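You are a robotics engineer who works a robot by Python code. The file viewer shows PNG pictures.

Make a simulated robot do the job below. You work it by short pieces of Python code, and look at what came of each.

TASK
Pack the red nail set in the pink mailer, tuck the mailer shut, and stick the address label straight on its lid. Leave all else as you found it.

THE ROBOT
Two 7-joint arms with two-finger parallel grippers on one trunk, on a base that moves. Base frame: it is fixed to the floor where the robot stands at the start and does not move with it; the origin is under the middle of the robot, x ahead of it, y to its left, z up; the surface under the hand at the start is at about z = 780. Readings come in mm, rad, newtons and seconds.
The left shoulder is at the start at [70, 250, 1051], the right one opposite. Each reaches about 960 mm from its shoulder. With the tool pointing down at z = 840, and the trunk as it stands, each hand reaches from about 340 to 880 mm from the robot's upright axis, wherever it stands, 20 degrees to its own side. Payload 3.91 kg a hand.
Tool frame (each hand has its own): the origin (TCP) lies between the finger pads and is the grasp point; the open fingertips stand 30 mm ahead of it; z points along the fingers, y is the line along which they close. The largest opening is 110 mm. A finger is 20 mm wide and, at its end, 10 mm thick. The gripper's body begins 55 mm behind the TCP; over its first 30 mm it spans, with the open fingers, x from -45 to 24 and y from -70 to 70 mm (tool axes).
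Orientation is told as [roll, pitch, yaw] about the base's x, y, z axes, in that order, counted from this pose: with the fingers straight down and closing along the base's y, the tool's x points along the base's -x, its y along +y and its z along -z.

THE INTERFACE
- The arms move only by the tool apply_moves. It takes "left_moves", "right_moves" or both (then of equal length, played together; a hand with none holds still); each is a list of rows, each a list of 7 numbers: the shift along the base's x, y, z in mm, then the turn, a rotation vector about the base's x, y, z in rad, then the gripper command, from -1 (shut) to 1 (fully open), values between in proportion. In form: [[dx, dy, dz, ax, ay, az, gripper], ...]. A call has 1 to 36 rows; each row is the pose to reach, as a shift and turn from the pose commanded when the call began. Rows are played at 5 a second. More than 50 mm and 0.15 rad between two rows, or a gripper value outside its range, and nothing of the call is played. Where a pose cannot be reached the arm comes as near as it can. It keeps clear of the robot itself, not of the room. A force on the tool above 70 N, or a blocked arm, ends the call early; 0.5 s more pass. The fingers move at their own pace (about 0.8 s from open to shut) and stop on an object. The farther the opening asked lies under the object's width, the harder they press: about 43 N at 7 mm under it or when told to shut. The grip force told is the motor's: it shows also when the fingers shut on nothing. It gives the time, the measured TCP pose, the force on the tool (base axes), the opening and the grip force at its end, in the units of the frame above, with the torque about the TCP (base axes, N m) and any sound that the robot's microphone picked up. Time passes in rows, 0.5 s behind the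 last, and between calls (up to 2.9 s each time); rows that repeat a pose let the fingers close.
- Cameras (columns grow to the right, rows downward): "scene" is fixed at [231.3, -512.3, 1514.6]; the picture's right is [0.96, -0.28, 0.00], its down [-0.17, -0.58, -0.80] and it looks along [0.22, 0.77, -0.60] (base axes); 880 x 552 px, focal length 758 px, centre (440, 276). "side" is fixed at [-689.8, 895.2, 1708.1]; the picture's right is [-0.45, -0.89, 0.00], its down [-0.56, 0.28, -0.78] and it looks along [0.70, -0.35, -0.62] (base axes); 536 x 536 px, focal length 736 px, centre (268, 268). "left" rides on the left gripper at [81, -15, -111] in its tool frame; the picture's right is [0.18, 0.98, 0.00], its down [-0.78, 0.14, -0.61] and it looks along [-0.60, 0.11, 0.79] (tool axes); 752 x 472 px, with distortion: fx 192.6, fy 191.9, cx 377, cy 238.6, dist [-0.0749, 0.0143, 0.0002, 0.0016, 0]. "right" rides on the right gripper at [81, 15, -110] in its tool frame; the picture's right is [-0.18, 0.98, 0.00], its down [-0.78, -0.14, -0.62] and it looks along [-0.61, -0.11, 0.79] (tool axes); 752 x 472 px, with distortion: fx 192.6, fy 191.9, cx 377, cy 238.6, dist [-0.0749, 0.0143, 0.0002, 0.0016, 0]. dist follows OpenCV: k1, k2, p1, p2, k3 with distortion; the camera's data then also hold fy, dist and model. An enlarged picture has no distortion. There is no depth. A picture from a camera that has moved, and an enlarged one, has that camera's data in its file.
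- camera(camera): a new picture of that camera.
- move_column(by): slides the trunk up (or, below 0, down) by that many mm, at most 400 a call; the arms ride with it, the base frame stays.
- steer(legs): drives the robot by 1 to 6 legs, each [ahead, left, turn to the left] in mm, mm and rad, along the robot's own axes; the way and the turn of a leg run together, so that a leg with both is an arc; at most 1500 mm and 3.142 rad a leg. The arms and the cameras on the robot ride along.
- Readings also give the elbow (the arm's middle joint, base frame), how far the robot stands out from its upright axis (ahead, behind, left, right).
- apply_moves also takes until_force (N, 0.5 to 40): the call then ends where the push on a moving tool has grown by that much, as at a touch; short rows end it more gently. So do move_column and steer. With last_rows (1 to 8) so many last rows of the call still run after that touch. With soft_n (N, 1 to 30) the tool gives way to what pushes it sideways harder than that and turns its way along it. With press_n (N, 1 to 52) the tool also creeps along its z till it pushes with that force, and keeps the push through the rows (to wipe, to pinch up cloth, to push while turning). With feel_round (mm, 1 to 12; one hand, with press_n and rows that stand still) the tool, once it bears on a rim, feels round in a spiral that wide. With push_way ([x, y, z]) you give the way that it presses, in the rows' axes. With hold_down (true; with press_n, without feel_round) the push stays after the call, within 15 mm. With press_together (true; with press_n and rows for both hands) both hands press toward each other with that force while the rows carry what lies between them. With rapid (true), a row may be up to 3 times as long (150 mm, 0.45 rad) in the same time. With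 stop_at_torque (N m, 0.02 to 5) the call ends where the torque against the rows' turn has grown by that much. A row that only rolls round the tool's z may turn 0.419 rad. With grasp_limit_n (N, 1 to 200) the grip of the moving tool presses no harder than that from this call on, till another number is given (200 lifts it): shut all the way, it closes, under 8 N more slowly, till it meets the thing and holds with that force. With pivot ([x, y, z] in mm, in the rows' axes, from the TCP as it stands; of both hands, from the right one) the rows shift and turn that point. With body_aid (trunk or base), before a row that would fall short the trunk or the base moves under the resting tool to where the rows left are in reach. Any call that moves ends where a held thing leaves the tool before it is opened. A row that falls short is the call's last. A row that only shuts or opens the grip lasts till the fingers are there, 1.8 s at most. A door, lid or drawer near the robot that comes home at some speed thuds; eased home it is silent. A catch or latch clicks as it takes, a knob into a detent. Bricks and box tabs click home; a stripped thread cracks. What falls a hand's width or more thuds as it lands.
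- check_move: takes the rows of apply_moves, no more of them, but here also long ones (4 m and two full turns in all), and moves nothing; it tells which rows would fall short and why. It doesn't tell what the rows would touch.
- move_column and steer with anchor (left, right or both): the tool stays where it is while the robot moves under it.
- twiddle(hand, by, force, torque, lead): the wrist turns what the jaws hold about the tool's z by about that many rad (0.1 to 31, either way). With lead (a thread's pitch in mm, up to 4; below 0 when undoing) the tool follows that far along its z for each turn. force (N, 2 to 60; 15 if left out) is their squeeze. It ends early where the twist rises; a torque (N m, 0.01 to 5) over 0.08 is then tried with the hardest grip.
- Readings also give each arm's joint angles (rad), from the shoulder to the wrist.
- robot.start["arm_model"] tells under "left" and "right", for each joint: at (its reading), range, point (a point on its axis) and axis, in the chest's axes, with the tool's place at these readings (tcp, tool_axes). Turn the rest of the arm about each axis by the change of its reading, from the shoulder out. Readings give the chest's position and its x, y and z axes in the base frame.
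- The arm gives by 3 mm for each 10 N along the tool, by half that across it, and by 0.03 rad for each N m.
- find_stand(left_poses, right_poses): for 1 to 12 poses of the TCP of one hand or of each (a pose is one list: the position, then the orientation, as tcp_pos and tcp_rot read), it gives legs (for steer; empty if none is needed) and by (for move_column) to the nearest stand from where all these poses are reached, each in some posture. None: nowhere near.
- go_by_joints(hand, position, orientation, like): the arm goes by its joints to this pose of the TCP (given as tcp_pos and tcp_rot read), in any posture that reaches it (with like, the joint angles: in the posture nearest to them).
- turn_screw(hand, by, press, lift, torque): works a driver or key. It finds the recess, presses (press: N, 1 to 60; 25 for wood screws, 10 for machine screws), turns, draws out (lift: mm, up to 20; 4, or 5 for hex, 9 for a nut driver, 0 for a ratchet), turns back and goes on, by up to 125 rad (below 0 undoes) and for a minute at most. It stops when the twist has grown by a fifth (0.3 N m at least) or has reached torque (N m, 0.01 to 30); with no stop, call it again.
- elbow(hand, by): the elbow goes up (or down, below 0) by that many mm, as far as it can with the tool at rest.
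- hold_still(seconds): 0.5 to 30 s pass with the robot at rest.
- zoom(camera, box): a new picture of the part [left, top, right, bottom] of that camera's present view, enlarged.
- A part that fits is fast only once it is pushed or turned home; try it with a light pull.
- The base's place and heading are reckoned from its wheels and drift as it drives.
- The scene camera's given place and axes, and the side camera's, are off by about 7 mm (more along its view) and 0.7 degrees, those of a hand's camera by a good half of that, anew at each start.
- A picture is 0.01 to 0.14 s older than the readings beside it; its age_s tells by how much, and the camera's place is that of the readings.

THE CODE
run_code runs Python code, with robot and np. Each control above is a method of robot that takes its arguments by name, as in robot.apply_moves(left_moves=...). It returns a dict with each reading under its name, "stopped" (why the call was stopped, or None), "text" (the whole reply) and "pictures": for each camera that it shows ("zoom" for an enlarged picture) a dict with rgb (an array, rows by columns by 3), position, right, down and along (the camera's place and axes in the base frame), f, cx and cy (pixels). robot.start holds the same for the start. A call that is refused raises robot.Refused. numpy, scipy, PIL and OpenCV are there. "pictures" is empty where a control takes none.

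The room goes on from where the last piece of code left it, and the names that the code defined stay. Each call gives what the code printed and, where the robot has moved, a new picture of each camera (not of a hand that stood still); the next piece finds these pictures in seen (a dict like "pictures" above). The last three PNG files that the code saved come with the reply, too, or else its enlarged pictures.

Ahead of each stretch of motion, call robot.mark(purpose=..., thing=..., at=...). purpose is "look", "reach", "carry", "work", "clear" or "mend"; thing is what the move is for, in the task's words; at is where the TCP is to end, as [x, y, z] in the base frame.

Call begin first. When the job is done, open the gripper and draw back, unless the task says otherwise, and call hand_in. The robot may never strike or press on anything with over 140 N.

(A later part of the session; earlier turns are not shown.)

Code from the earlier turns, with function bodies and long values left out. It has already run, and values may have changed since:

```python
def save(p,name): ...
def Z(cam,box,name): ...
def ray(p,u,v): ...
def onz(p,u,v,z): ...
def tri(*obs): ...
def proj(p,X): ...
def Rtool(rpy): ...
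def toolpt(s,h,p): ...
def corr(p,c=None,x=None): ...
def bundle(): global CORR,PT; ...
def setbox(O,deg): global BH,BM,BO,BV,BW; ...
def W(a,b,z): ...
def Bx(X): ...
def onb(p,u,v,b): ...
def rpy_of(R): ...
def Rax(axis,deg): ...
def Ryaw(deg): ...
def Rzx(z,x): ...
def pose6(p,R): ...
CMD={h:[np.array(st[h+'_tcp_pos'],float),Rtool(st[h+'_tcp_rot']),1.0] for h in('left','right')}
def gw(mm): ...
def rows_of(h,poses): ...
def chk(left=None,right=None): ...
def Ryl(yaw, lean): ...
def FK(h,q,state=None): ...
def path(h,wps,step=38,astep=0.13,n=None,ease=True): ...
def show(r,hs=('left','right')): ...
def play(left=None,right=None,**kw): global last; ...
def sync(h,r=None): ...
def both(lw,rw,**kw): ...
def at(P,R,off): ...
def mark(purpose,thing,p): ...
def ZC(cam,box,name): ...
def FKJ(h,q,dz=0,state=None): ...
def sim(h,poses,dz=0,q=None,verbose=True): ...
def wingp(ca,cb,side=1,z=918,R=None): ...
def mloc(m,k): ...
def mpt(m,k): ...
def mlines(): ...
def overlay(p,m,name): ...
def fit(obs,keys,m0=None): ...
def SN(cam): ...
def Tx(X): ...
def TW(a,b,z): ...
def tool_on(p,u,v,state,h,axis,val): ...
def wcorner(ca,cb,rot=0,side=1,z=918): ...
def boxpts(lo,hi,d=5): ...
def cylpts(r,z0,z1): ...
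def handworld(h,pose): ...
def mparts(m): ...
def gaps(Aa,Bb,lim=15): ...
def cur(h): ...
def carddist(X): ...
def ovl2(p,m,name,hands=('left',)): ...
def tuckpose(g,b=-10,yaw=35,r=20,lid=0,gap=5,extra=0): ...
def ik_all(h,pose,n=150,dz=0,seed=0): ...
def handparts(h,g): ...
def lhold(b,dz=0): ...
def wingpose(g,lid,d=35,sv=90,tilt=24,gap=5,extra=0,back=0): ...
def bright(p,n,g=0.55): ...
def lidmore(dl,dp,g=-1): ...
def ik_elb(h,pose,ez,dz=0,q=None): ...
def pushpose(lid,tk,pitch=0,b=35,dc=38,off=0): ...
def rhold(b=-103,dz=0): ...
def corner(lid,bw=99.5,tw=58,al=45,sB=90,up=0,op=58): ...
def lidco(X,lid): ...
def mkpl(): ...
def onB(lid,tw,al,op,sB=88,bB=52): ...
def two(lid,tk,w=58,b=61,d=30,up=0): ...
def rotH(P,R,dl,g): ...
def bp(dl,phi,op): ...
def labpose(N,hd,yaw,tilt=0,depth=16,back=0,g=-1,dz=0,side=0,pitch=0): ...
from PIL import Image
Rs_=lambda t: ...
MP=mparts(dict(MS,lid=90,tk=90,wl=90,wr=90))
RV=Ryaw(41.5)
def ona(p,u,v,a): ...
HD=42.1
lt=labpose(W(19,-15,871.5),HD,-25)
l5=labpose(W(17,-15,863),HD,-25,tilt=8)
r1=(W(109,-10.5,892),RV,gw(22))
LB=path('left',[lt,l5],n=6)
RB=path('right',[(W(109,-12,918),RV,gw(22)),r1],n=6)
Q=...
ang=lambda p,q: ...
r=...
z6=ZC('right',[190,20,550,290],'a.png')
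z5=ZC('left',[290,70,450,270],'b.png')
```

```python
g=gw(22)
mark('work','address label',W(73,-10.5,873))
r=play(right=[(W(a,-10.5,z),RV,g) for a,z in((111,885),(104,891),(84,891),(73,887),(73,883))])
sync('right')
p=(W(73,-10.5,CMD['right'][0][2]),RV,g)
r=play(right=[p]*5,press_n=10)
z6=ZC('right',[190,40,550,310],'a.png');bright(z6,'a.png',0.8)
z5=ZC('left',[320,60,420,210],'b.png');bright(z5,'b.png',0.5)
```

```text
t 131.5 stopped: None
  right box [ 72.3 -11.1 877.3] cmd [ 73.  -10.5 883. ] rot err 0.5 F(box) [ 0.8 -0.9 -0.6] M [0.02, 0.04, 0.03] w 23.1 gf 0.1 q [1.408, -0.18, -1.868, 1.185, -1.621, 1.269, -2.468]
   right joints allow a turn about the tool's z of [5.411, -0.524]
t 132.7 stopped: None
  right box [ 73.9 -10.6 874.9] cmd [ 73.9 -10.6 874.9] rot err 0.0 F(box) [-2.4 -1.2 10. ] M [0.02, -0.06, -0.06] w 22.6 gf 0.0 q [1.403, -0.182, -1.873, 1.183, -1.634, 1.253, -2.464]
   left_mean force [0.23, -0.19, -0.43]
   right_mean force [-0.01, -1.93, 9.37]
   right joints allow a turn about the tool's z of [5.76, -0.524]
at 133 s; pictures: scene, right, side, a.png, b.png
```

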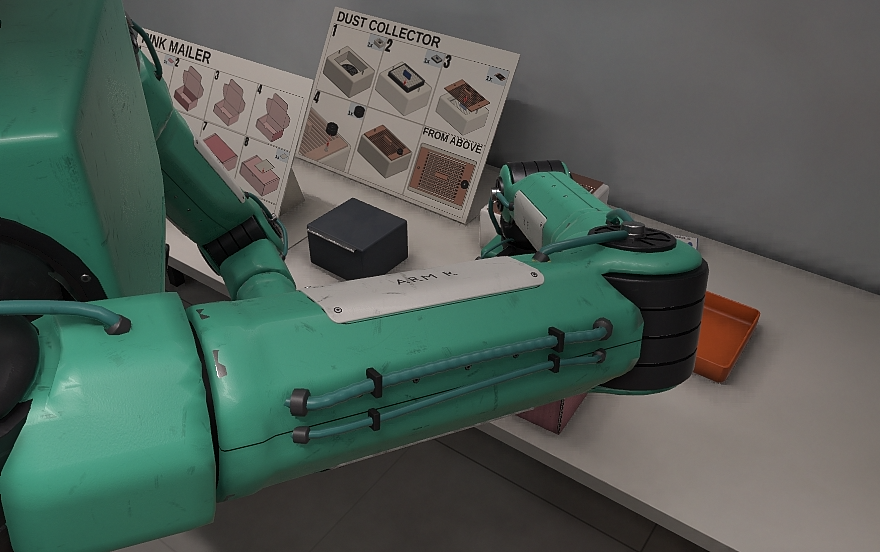

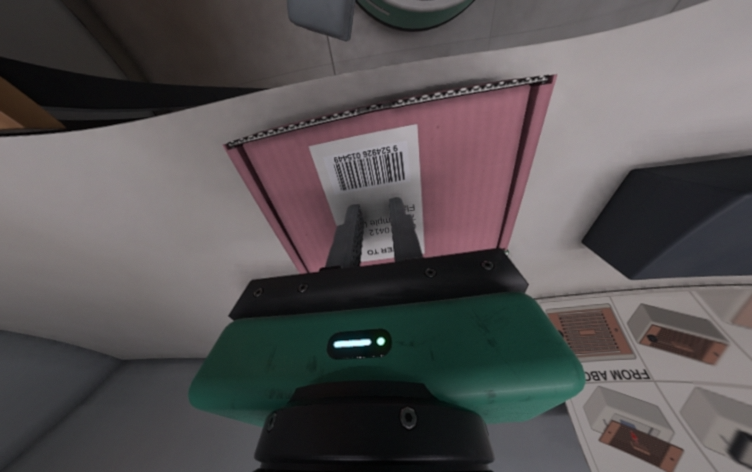

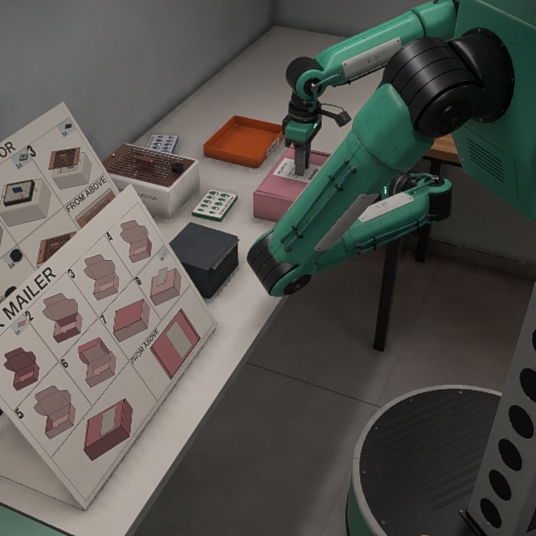

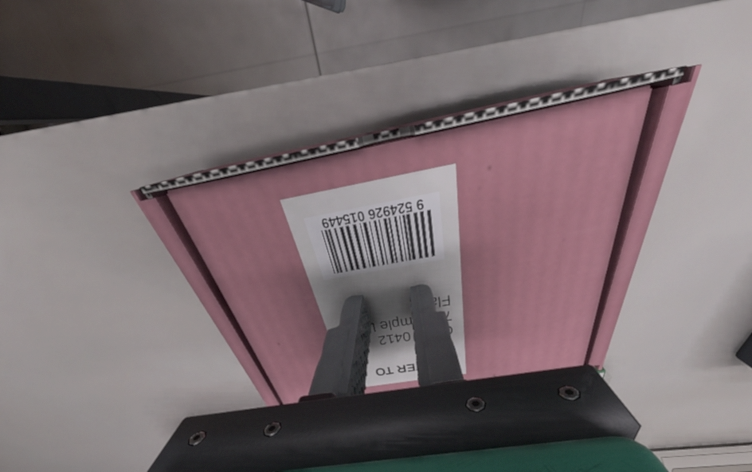

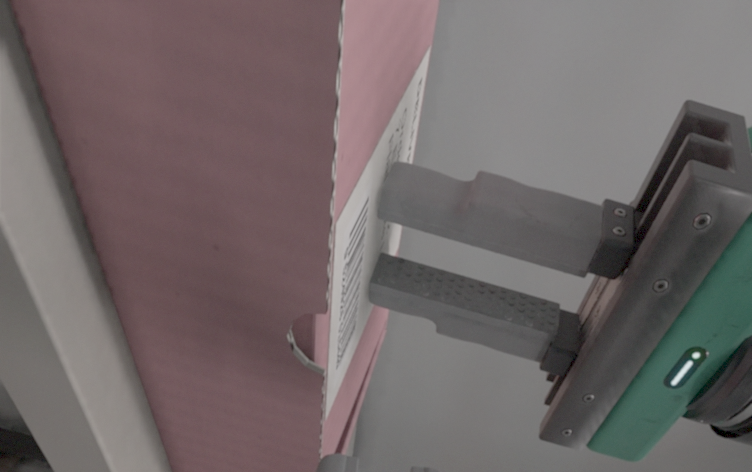

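```python
mark('work','address label',W(34,-10.5,874))
r=play(right=[(W(a,-10.5,z),RV,g) for a,z in((73.5,884),(66,890),(46,890),(34.5,886),(34.5,881.5))])
sync('right')
p=(W(34,-10.5,CMD['right'][0][2]),RV,g)
r=play(right=[p]*5,press_n=10)
z6=ZC('right',[190,70,550,330],'a.png');bright(z6,'a.png',0.8)
z5=ZC('left',[320,60,420,210],'b.png');bright(z5,'b.png',0.5)
```

```text
t 134.1 stopped: None
  right box [ 34.6 -11.1 876.7] cmd [ 34.5 -10.5 881.5] rot err 0.3 F(box) [-0.8 -0.3 -0.6] M [-0.02, 0.02, -0.03] w 23.2 gf 0.0 q [1.424, -0.106, -1.885, 1.354, -1.653, 1.251, -2.368]
   right joints allow a turn about the tool's z of [5.411, -0.524]
t 135.3 stopped: None
  right box [ 35.   -9.5 873.3] cmd [ 35.   -9.5 873.3] rot err 0.0 F(box) [ 1.2 -0.6 11.7] M [0.12, -0.06, -0.02] w 23.2 gf 0.3 q [1.419, -0.105, -1.892, 1.361, -1.674, 1.234, -2.356]
   left_mean force [0.05, 0.05, -0.12]
   right_mean force [0.8, 0.51, 8.4]
   right joints allow a turn about the tool's z of [5.411, -0.524]
at 135 s; pictures: scene, right, side, a.png, b.png
```

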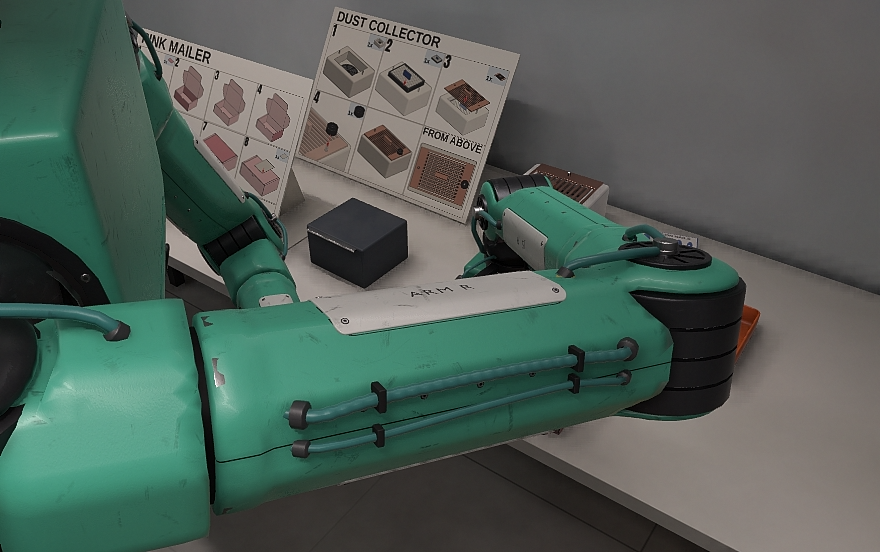

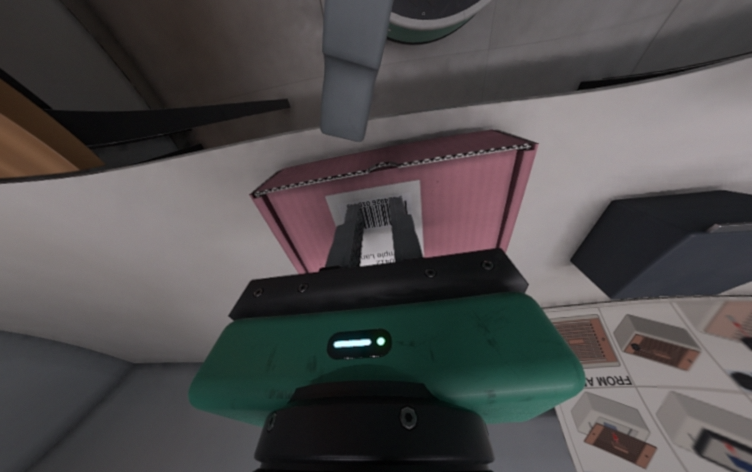

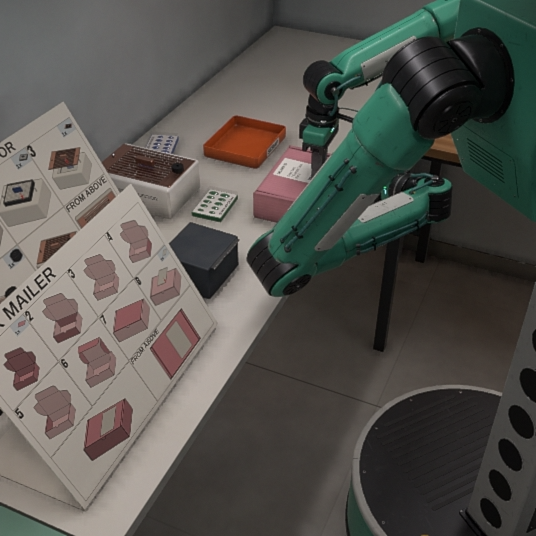

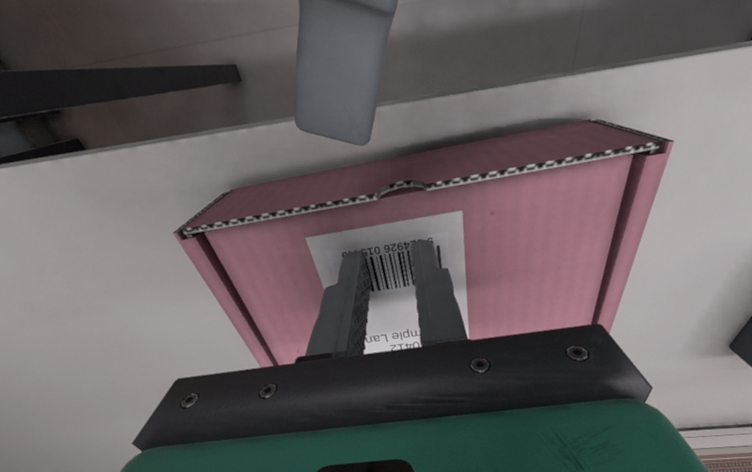

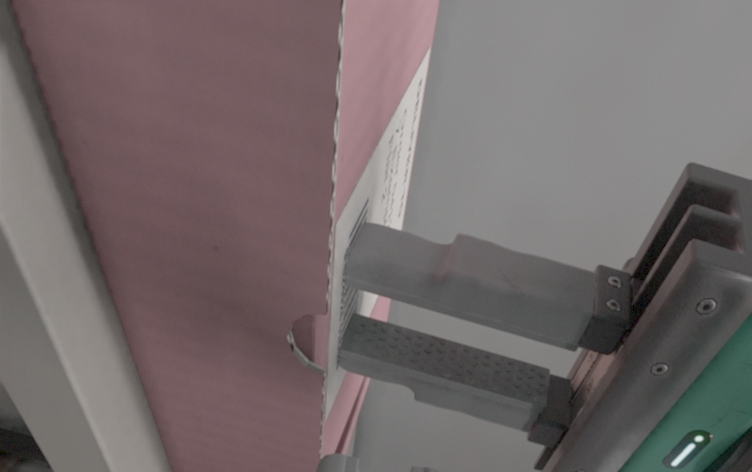

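```python
re_=(W(50,-30,1000),RV,1.0);le=labpose(W(-80,-5,885),HD,-25,tilt=8,g=1.0)
RB=path('right',[(W(35,-9.5,897),RV,g),re_],n=6);LB=path('left',[le],n=6)
chk(left=LB,right=RB)
print([gaps(handworld('left',l),{**MP,**handworld('right',q)},25) for l,q in zip(LB,RB)])
mark('clear','address label',re_[0])
r=play(left=LB,right=RB)
z6=ZC('right',[270,110,480,260],'a.png');bright(z6,'a.png',0.8)
z5=ZC('left',[315,70,405,190],'b.png');bright(z5,'b.png',0.5)
z3=ZC('side',[240,135,355,240],'c.png')
```

```text
every row is in reach
[[], [], [], [], [], []]
t 137.0 stopped: None
  left box [-90.5   9.1 885.2] cmd [-91.2   7.6 886.6] rot err 0.2 F(box) [-0.3  0.8 -0.9] M [0.02, -0.05, 0.01] w 109.8 gf 0.0 q [0.236, 0.44, -1.388, 2.07, -1.152, -1.731, -0.028]
  right box [ 49.1 -28.5 994.3] cmd [  50.  -30. 1000.] rot err 0.8 F(box) [ 1.2 -0.7  0. ] M [0.01, -0.02, 0.02] w 110.1 gf 0.1 q [1.581, -0.066, -1.756, 1.391, -1.518, 1.395, -2.414]
   left joints allow a turn about the tool's z of [3.142, -3.142]
   right joints allow a turn about the tool's z of [5.411, -0.524]
at 137 s; pictures: scene, right, left, side, a.png, b.png, c.png
```

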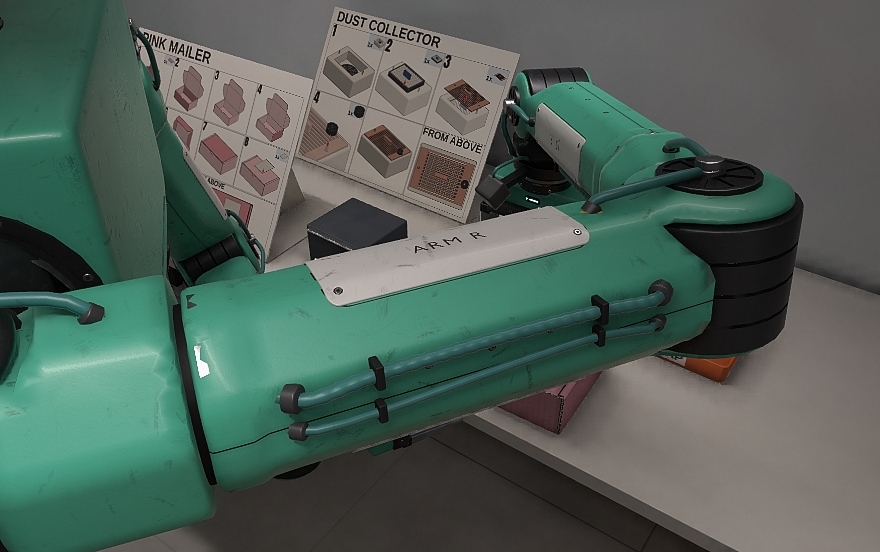

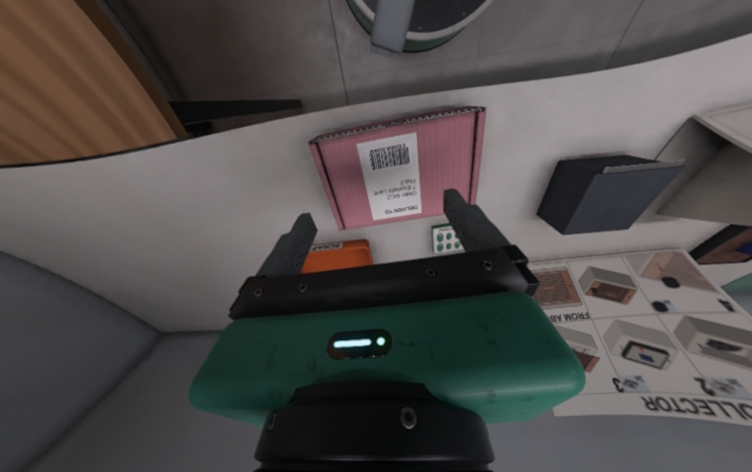

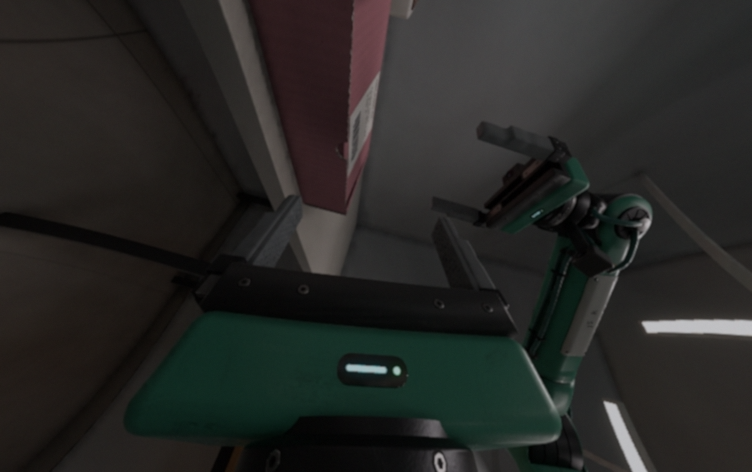

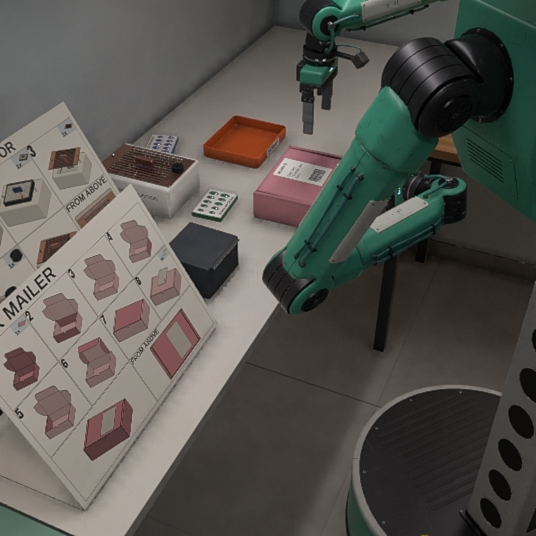

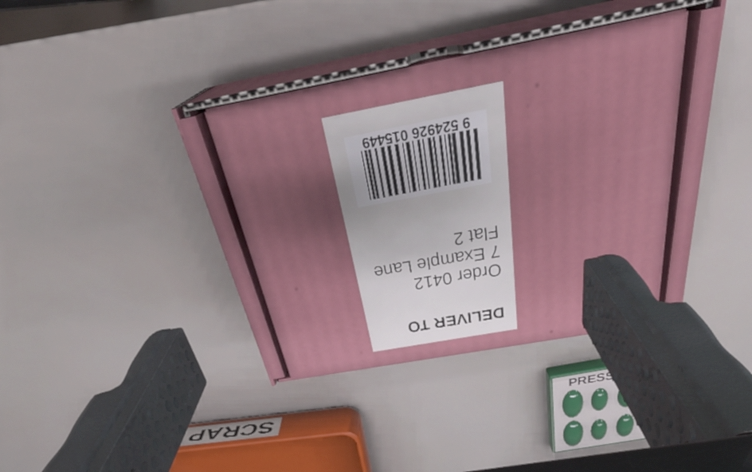

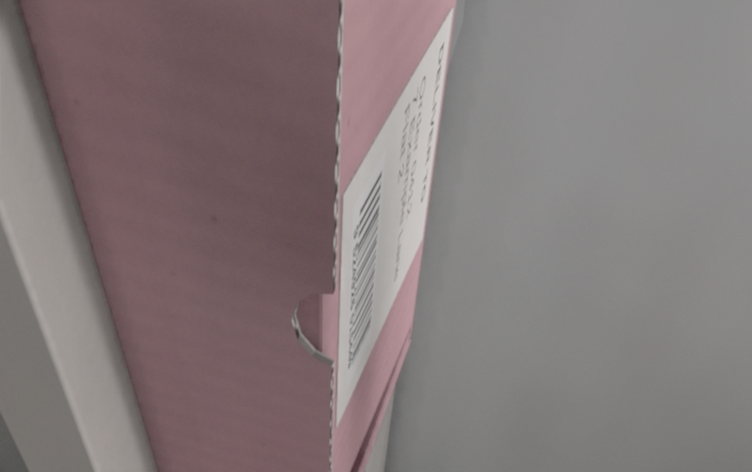

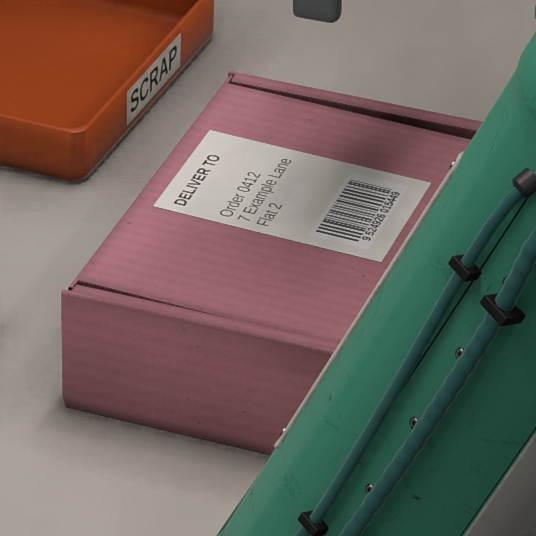

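```python
Q={nm:Bx(onz(z6,*u,zz)) for nm,u,zz in [('lFR',(204,112),842),('lBR',(289,377),845),('lFL',(689,10),842),('nR',(321,118),842.5),('nL',(503,81),842.5),('fR',(373,351),845),('fL',(517,329),845)]}
print(Q)
print('lid',ang('lFR','lBR'),ang('lFR','lFL')-90,'label',ang('nR','fR'),ang('nL','fL'),ang('nR','nL')-90,ang('fR','fL')-90)
a=robot.start['pictures']['side']['rgb'];b=robot.camera(camera='side')['pictures']['side']['rgb']
Image.fromarray(np.hstack([a[80:400,0:400],b[80:400,0:400]])).resize((1600,640),Image.LANCZOS).save('a.png')
```

```text
{'lFR': array([  4.5, -95.7, 842. ]), 'lBR': array([137.9, -97.1, 845. ]), 'lFL': array([  4.8,  99.2, 842. ]), 'nR': array([ 15.5, -48.2, 842.5]), 'nL': array([ 15.7,  27.8, 842.5]), 'fR': array([130.1, -48.3, 845. ]), 'fL': array([130.8,  28. , 845. ])}
lid -0.603771649750167 -0.0668420662585163 label -0.0736649885639153 0.14142601152970902 -0.13469244366403643 -0.5500949271448832
at 137 s; pictures: a.png
```

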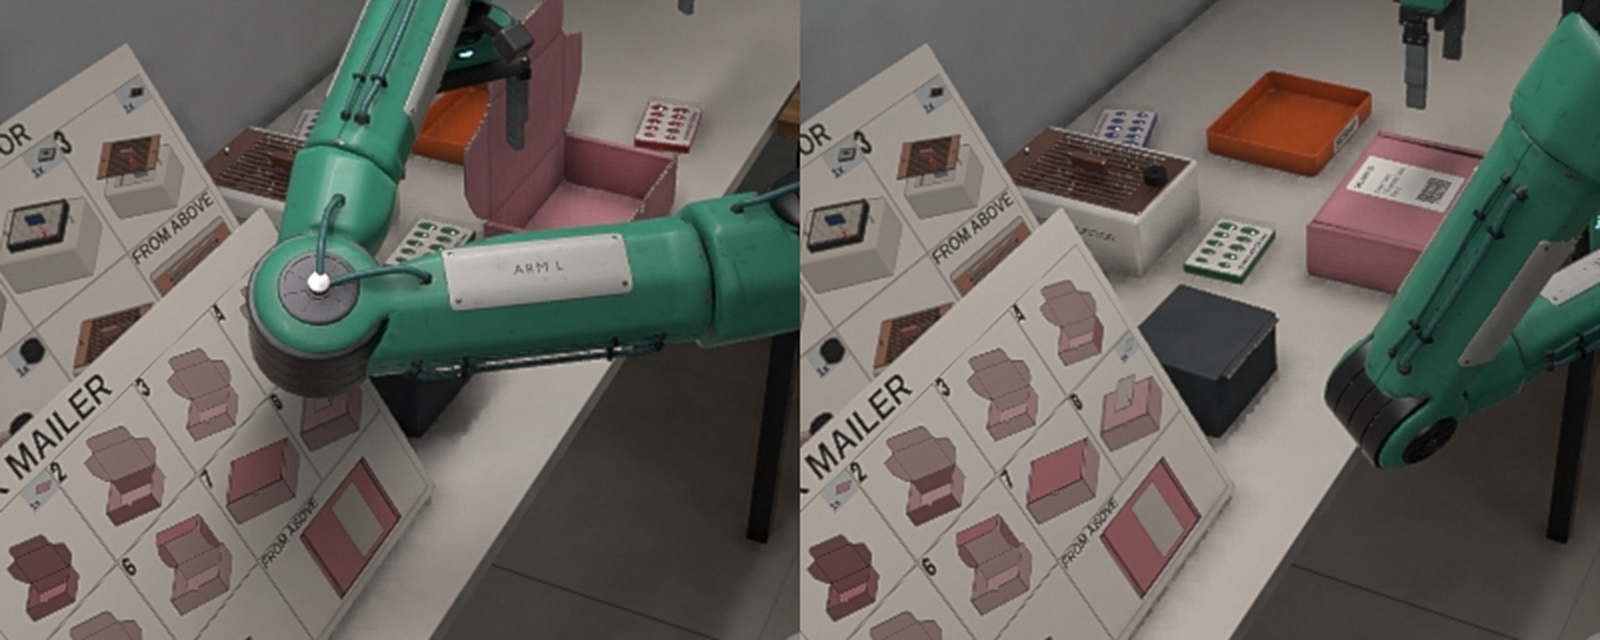

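Request:
hand_in()

```text
Handed in.
```

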